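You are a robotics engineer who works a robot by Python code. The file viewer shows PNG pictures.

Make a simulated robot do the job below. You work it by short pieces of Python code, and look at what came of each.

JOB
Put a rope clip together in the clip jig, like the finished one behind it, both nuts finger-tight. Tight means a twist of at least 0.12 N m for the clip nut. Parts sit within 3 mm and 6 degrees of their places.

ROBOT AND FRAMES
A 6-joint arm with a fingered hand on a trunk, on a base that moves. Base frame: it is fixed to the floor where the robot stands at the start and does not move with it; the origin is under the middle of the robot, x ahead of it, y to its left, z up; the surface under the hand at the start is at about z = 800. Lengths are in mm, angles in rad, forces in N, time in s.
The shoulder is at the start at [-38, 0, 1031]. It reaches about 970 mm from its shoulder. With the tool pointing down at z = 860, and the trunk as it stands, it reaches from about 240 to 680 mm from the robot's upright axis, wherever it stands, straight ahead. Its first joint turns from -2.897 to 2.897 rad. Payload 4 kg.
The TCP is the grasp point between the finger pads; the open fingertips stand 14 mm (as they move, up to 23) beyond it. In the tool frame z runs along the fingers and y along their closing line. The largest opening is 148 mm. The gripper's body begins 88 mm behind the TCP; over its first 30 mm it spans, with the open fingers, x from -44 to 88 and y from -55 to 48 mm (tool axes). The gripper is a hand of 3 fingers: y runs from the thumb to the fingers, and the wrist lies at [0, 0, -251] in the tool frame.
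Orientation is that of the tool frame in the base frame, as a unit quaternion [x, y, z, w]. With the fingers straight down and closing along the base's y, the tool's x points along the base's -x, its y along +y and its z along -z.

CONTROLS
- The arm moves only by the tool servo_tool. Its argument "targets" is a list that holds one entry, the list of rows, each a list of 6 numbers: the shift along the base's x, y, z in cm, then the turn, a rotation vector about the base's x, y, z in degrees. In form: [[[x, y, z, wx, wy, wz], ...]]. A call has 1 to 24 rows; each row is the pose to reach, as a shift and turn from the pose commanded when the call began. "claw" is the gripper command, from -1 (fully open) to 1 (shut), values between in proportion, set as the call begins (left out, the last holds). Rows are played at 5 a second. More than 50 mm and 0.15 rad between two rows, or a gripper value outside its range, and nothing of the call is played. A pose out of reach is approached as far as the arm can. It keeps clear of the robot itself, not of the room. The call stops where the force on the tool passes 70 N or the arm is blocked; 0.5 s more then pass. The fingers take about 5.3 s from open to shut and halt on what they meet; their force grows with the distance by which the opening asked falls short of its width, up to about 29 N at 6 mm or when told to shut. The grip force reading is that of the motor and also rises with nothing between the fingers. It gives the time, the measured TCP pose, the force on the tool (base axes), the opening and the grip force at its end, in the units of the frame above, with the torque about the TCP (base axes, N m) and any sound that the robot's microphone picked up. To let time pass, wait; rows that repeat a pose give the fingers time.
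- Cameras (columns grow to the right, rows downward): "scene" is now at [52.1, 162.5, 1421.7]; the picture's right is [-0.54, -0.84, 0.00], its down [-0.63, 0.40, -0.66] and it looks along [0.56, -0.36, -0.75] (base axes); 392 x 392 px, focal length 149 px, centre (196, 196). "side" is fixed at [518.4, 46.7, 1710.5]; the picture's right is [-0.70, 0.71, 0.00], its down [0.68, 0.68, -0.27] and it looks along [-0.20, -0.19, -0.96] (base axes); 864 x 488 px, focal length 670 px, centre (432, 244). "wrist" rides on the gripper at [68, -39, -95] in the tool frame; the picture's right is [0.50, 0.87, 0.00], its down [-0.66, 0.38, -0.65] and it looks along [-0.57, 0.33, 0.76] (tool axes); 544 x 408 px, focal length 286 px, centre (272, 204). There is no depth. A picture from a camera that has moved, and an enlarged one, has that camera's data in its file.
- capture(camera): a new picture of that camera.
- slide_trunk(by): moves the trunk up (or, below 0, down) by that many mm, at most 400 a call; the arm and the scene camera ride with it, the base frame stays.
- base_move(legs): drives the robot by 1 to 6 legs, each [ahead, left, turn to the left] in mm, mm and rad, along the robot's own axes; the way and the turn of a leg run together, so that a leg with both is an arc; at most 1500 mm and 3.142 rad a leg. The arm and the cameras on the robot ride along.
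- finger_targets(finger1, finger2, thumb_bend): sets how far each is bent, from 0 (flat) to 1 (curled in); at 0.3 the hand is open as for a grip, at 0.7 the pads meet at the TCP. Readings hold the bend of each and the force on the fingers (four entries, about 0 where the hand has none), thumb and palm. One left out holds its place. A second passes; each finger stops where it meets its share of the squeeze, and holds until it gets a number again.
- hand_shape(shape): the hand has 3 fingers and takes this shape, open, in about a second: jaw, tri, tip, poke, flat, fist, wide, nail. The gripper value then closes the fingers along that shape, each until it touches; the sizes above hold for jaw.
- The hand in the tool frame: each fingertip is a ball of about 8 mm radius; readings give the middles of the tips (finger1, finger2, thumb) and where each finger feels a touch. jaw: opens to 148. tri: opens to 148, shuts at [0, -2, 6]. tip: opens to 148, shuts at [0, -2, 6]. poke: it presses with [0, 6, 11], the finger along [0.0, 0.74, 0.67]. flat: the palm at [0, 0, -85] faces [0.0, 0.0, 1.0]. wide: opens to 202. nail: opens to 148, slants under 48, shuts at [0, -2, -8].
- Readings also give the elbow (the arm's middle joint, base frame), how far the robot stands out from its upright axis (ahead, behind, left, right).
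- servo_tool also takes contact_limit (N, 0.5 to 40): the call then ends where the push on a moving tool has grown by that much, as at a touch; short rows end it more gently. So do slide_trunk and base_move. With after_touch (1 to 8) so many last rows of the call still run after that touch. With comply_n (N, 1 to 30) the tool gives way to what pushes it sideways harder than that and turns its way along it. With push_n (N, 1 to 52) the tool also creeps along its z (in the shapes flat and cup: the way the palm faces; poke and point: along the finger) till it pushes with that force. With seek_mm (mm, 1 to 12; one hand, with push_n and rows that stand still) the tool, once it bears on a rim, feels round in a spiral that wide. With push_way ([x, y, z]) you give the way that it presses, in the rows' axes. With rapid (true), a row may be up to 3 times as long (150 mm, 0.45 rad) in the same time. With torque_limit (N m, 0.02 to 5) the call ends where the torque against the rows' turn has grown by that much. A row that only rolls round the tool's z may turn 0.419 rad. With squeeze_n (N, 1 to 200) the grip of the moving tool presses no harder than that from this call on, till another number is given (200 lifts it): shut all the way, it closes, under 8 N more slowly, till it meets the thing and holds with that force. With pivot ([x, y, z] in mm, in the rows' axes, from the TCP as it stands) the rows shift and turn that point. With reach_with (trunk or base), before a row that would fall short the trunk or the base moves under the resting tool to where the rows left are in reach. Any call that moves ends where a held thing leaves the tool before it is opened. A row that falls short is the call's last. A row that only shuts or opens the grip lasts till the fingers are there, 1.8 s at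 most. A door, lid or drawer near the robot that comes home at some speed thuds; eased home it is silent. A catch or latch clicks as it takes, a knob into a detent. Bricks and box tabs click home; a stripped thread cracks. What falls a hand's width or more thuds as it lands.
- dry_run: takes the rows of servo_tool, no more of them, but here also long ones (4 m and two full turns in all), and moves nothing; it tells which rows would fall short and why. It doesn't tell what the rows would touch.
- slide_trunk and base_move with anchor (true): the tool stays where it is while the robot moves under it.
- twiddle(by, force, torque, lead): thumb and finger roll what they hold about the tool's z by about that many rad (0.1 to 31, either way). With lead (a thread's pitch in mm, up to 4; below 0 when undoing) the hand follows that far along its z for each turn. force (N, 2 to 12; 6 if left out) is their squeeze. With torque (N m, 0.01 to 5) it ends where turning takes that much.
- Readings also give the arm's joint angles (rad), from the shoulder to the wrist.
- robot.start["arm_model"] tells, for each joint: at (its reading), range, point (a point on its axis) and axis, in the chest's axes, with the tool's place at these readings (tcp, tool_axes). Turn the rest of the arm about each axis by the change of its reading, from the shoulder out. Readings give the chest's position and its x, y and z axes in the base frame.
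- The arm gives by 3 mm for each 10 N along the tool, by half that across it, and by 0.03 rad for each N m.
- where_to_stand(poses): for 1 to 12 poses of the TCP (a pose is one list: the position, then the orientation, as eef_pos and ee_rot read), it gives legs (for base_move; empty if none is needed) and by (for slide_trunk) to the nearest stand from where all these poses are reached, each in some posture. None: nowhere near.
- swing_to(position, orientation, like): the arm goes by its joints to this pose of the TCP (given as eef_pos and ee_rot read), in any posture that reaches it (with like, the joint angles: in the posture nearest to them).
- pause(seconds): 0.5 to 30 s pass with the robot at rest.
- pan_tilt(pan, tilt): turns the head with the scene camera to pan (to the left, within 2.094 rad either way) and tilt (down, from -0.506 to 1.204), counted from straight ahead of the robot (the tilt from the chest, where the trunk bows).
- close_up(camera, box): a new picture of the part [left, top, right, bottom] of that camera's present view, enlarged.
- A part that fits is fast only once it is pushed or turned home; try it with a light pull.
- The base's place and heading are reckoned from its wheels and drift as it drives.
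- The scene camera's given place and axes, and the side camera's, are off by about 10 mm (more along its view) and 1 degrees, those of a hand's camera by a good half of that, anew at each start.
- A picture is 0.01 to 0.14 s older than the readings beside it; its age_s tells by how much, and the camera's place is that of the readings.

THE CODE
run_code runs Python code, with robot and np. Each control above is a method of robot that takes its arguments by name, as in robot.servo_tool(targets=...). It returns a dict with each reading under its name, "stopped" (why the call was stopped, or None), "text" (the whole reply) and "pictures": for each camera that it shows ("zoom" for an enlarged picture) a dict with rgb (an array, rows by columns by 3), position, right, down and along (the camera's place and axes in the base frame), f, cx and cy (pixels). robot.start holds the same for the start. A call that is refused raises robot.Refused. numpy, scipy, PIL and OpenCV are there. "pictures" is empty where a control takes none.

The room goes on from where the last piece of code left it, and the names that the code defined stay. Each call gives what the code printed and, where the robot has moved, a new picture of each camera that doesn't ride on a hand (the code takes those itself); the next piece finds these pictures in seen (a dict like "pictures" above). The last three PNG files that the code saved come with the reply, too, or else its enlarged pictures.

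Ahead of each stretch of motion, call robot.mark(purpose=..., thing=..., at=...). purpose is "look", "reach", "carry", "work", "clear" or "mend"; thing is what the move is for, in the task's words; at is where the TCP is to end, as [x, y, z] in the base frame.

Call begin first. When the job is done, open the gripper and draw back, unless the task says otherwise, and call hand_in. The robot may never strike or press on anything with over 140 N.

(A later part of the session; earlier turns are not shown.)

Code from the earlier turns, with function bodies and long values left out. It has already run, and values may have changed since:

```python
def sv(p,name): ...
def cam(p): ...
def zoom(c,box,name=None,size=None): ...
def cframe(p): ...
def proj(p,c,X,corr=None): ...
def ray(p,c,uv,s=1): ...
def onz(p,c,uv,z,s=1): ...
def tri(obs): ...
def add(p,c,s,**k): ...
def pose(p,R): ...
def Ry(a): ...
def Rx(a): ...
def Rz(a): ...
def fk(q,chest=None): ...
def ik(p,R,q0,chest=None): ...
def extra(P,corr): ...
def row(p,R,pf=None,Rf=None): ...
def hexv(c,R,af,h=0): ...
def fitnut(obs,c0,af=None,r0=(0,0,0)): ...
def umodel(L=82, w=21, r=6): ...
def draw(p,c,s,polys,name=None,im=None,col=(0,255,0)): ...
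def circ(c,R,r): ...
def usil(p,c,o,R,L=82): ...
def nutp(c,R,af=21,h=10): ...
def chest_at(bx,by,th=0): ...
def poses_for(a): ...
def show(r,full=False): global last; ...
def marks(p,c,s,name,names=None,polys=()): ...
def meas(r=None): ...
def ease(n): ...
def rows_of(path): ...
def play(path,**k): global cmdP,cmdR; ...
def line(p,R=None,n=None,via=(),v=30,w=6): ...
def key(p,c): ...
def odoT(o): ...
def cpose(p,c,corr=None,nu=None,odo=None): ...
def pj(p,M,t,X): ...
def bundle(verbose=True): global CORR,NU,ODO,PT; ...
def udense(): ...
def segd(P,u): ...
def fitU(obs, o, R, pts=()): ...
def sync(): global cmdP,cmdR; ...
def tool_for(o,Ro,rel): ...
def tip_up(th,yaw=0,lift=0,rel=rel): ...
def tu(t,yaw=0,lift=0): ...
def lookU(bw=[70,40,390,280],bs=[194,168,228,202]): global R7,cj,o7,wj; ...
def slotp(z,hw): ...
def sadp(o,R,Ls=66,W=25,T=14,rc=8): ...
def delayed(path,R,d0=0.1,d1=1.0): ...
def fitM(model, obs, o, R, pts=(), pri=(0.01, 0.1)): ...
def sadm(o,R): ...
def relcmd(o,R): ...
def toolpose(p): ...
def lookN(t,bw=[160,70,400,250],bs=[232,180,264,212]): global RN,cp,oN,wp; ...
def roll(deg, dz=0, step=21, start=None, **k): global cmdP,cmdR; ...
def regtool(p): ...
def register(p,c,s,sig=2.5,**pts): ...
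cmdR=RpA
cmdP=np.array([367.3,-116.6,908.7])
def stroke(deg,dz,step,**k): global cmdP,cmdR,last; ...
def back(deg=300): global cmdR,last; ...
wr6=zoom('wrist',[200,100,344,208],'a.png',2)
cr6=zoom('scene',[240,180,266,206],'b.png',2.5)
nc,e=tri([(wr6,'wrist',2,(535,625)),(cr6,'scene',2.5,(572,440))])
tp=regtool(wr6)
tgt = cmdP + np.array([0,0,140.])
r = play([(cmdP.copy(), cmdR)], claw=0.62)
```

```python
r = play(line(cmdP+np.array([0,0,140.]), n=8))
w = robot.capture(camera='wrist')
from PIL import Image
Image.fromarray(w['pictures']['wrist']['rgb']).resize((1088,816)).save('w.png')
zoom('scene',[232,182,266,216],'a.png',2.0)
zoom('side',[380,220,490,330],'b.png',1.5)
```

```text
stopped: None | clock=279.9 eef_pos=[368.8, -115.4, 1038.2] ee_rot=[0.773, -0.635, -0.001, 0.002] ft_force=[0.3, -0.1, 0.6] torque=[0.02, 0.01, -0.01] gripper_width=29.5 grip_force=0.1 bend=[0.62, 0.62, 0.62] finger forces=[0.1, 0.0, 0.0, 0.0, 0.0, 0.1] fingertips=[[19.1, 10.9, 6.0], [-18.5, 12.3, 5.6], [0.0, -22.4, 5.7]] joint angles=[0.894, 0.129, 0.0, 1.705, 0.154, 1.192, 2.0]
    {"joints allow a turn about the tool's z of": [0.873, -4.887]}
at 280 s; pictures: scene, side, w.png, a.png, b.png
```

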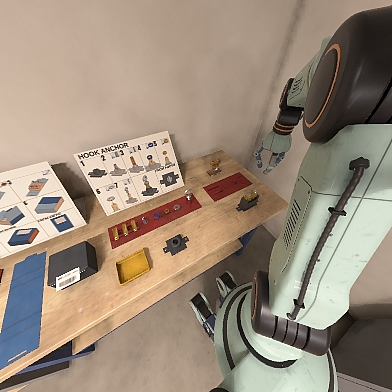

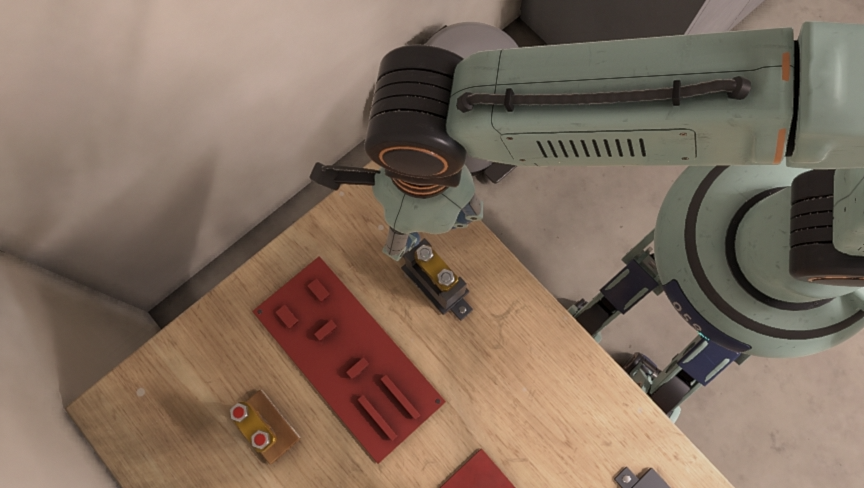

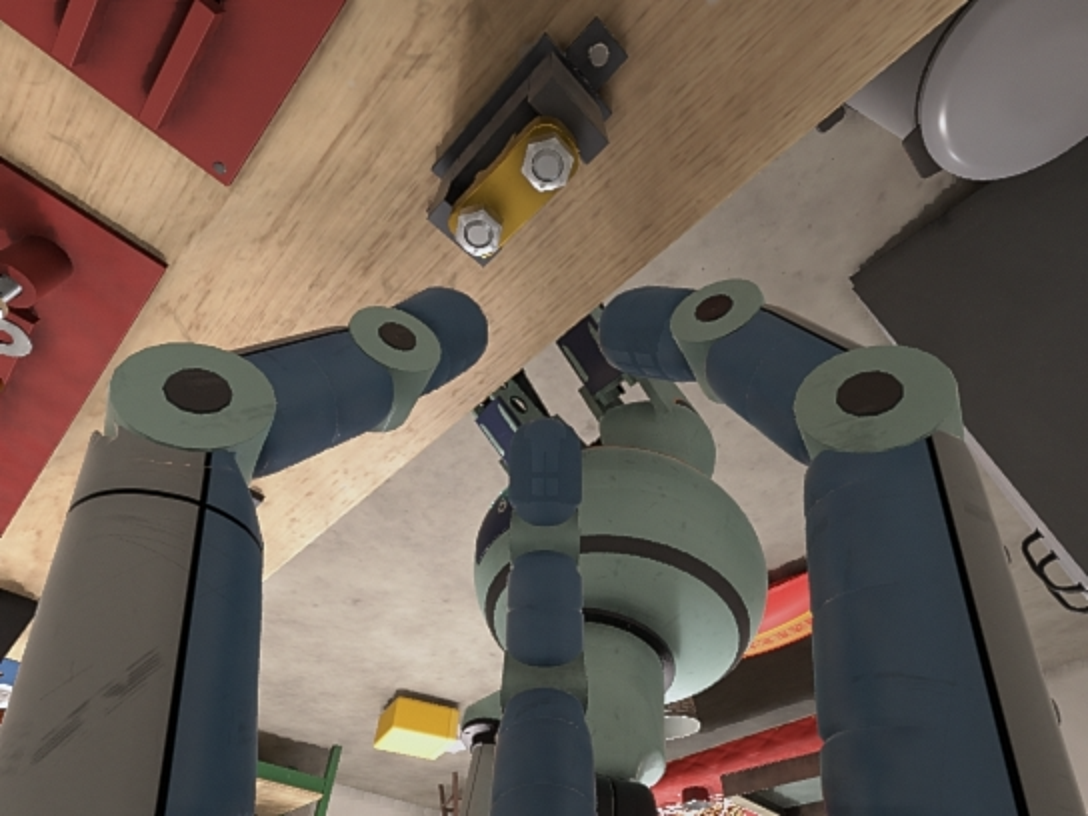

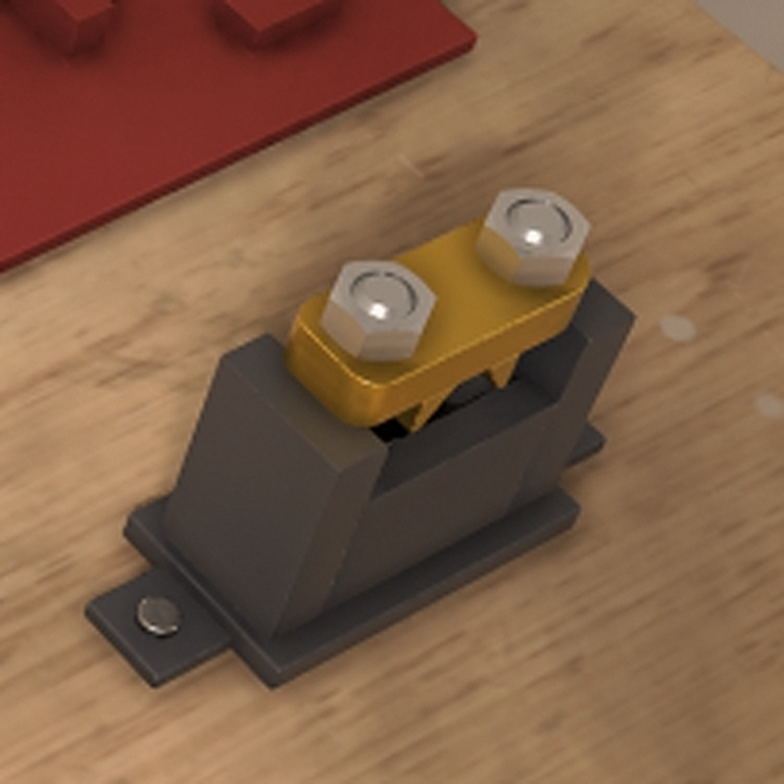

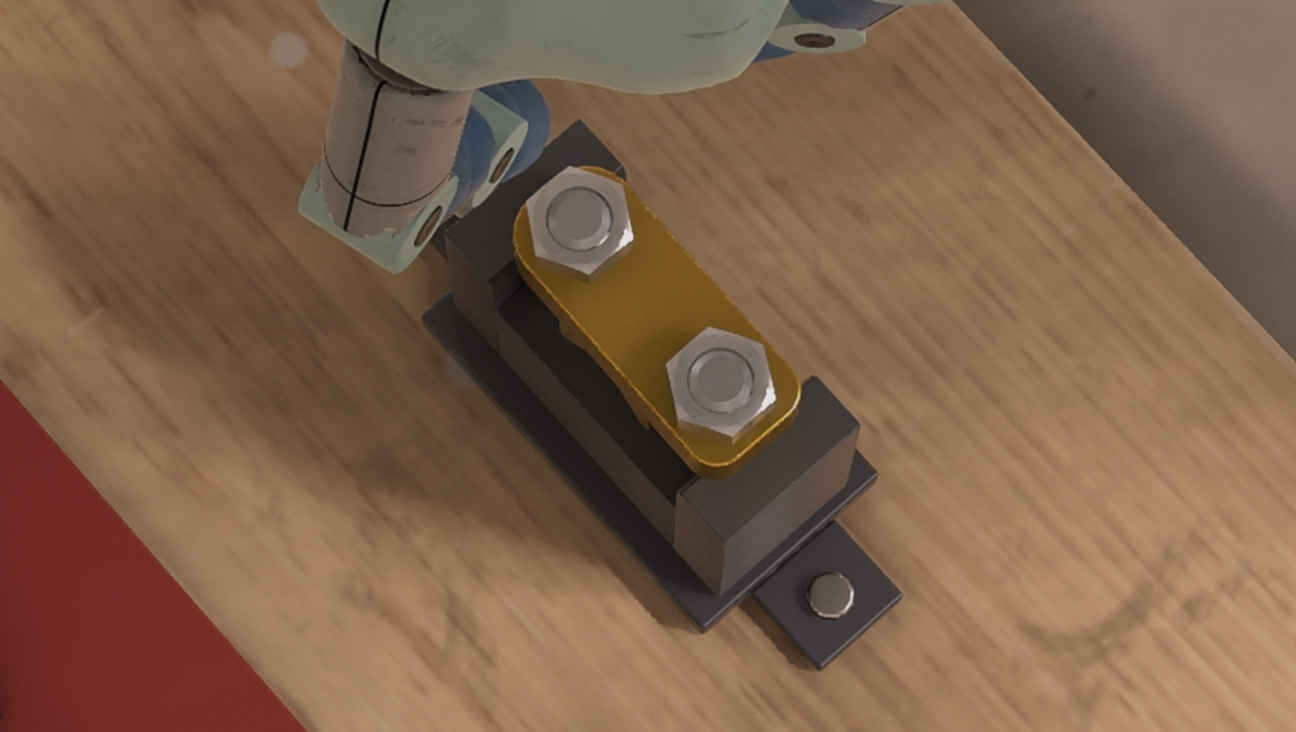

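```python
zoom('scene',[200,154,228,182],'s.png',2.0)
zoom('scene',[238,186,262,210],'a.png',2.0)
```

```text
at 280 s; pictures: s.png, a.png
```

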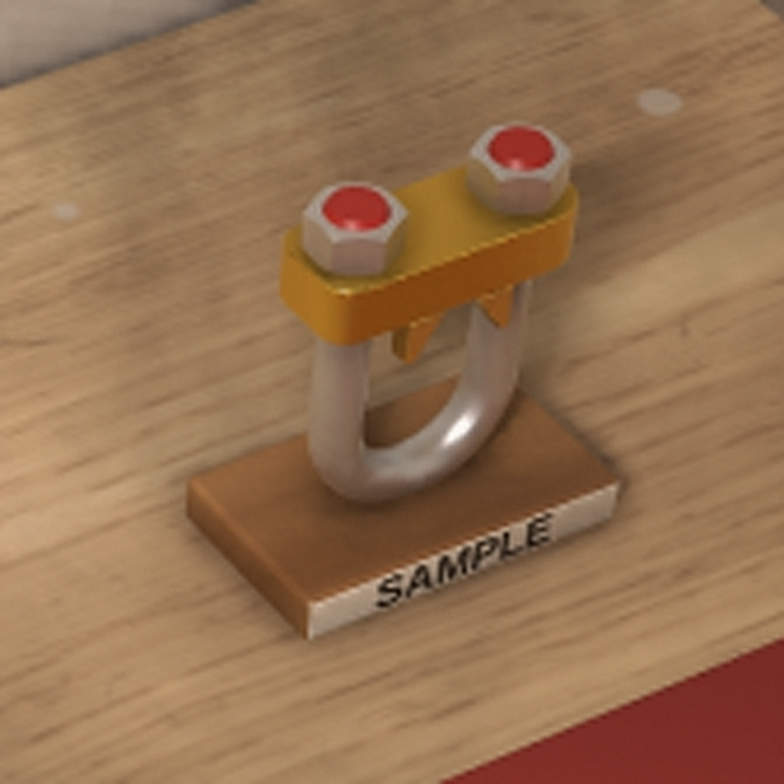

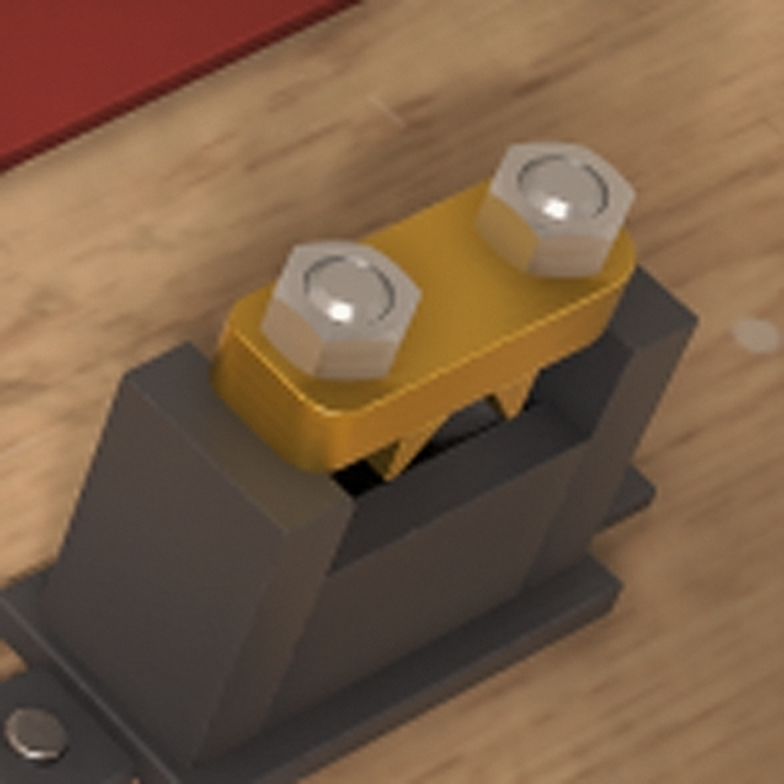

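Request:
hand_in()

```text
Handed in.
```

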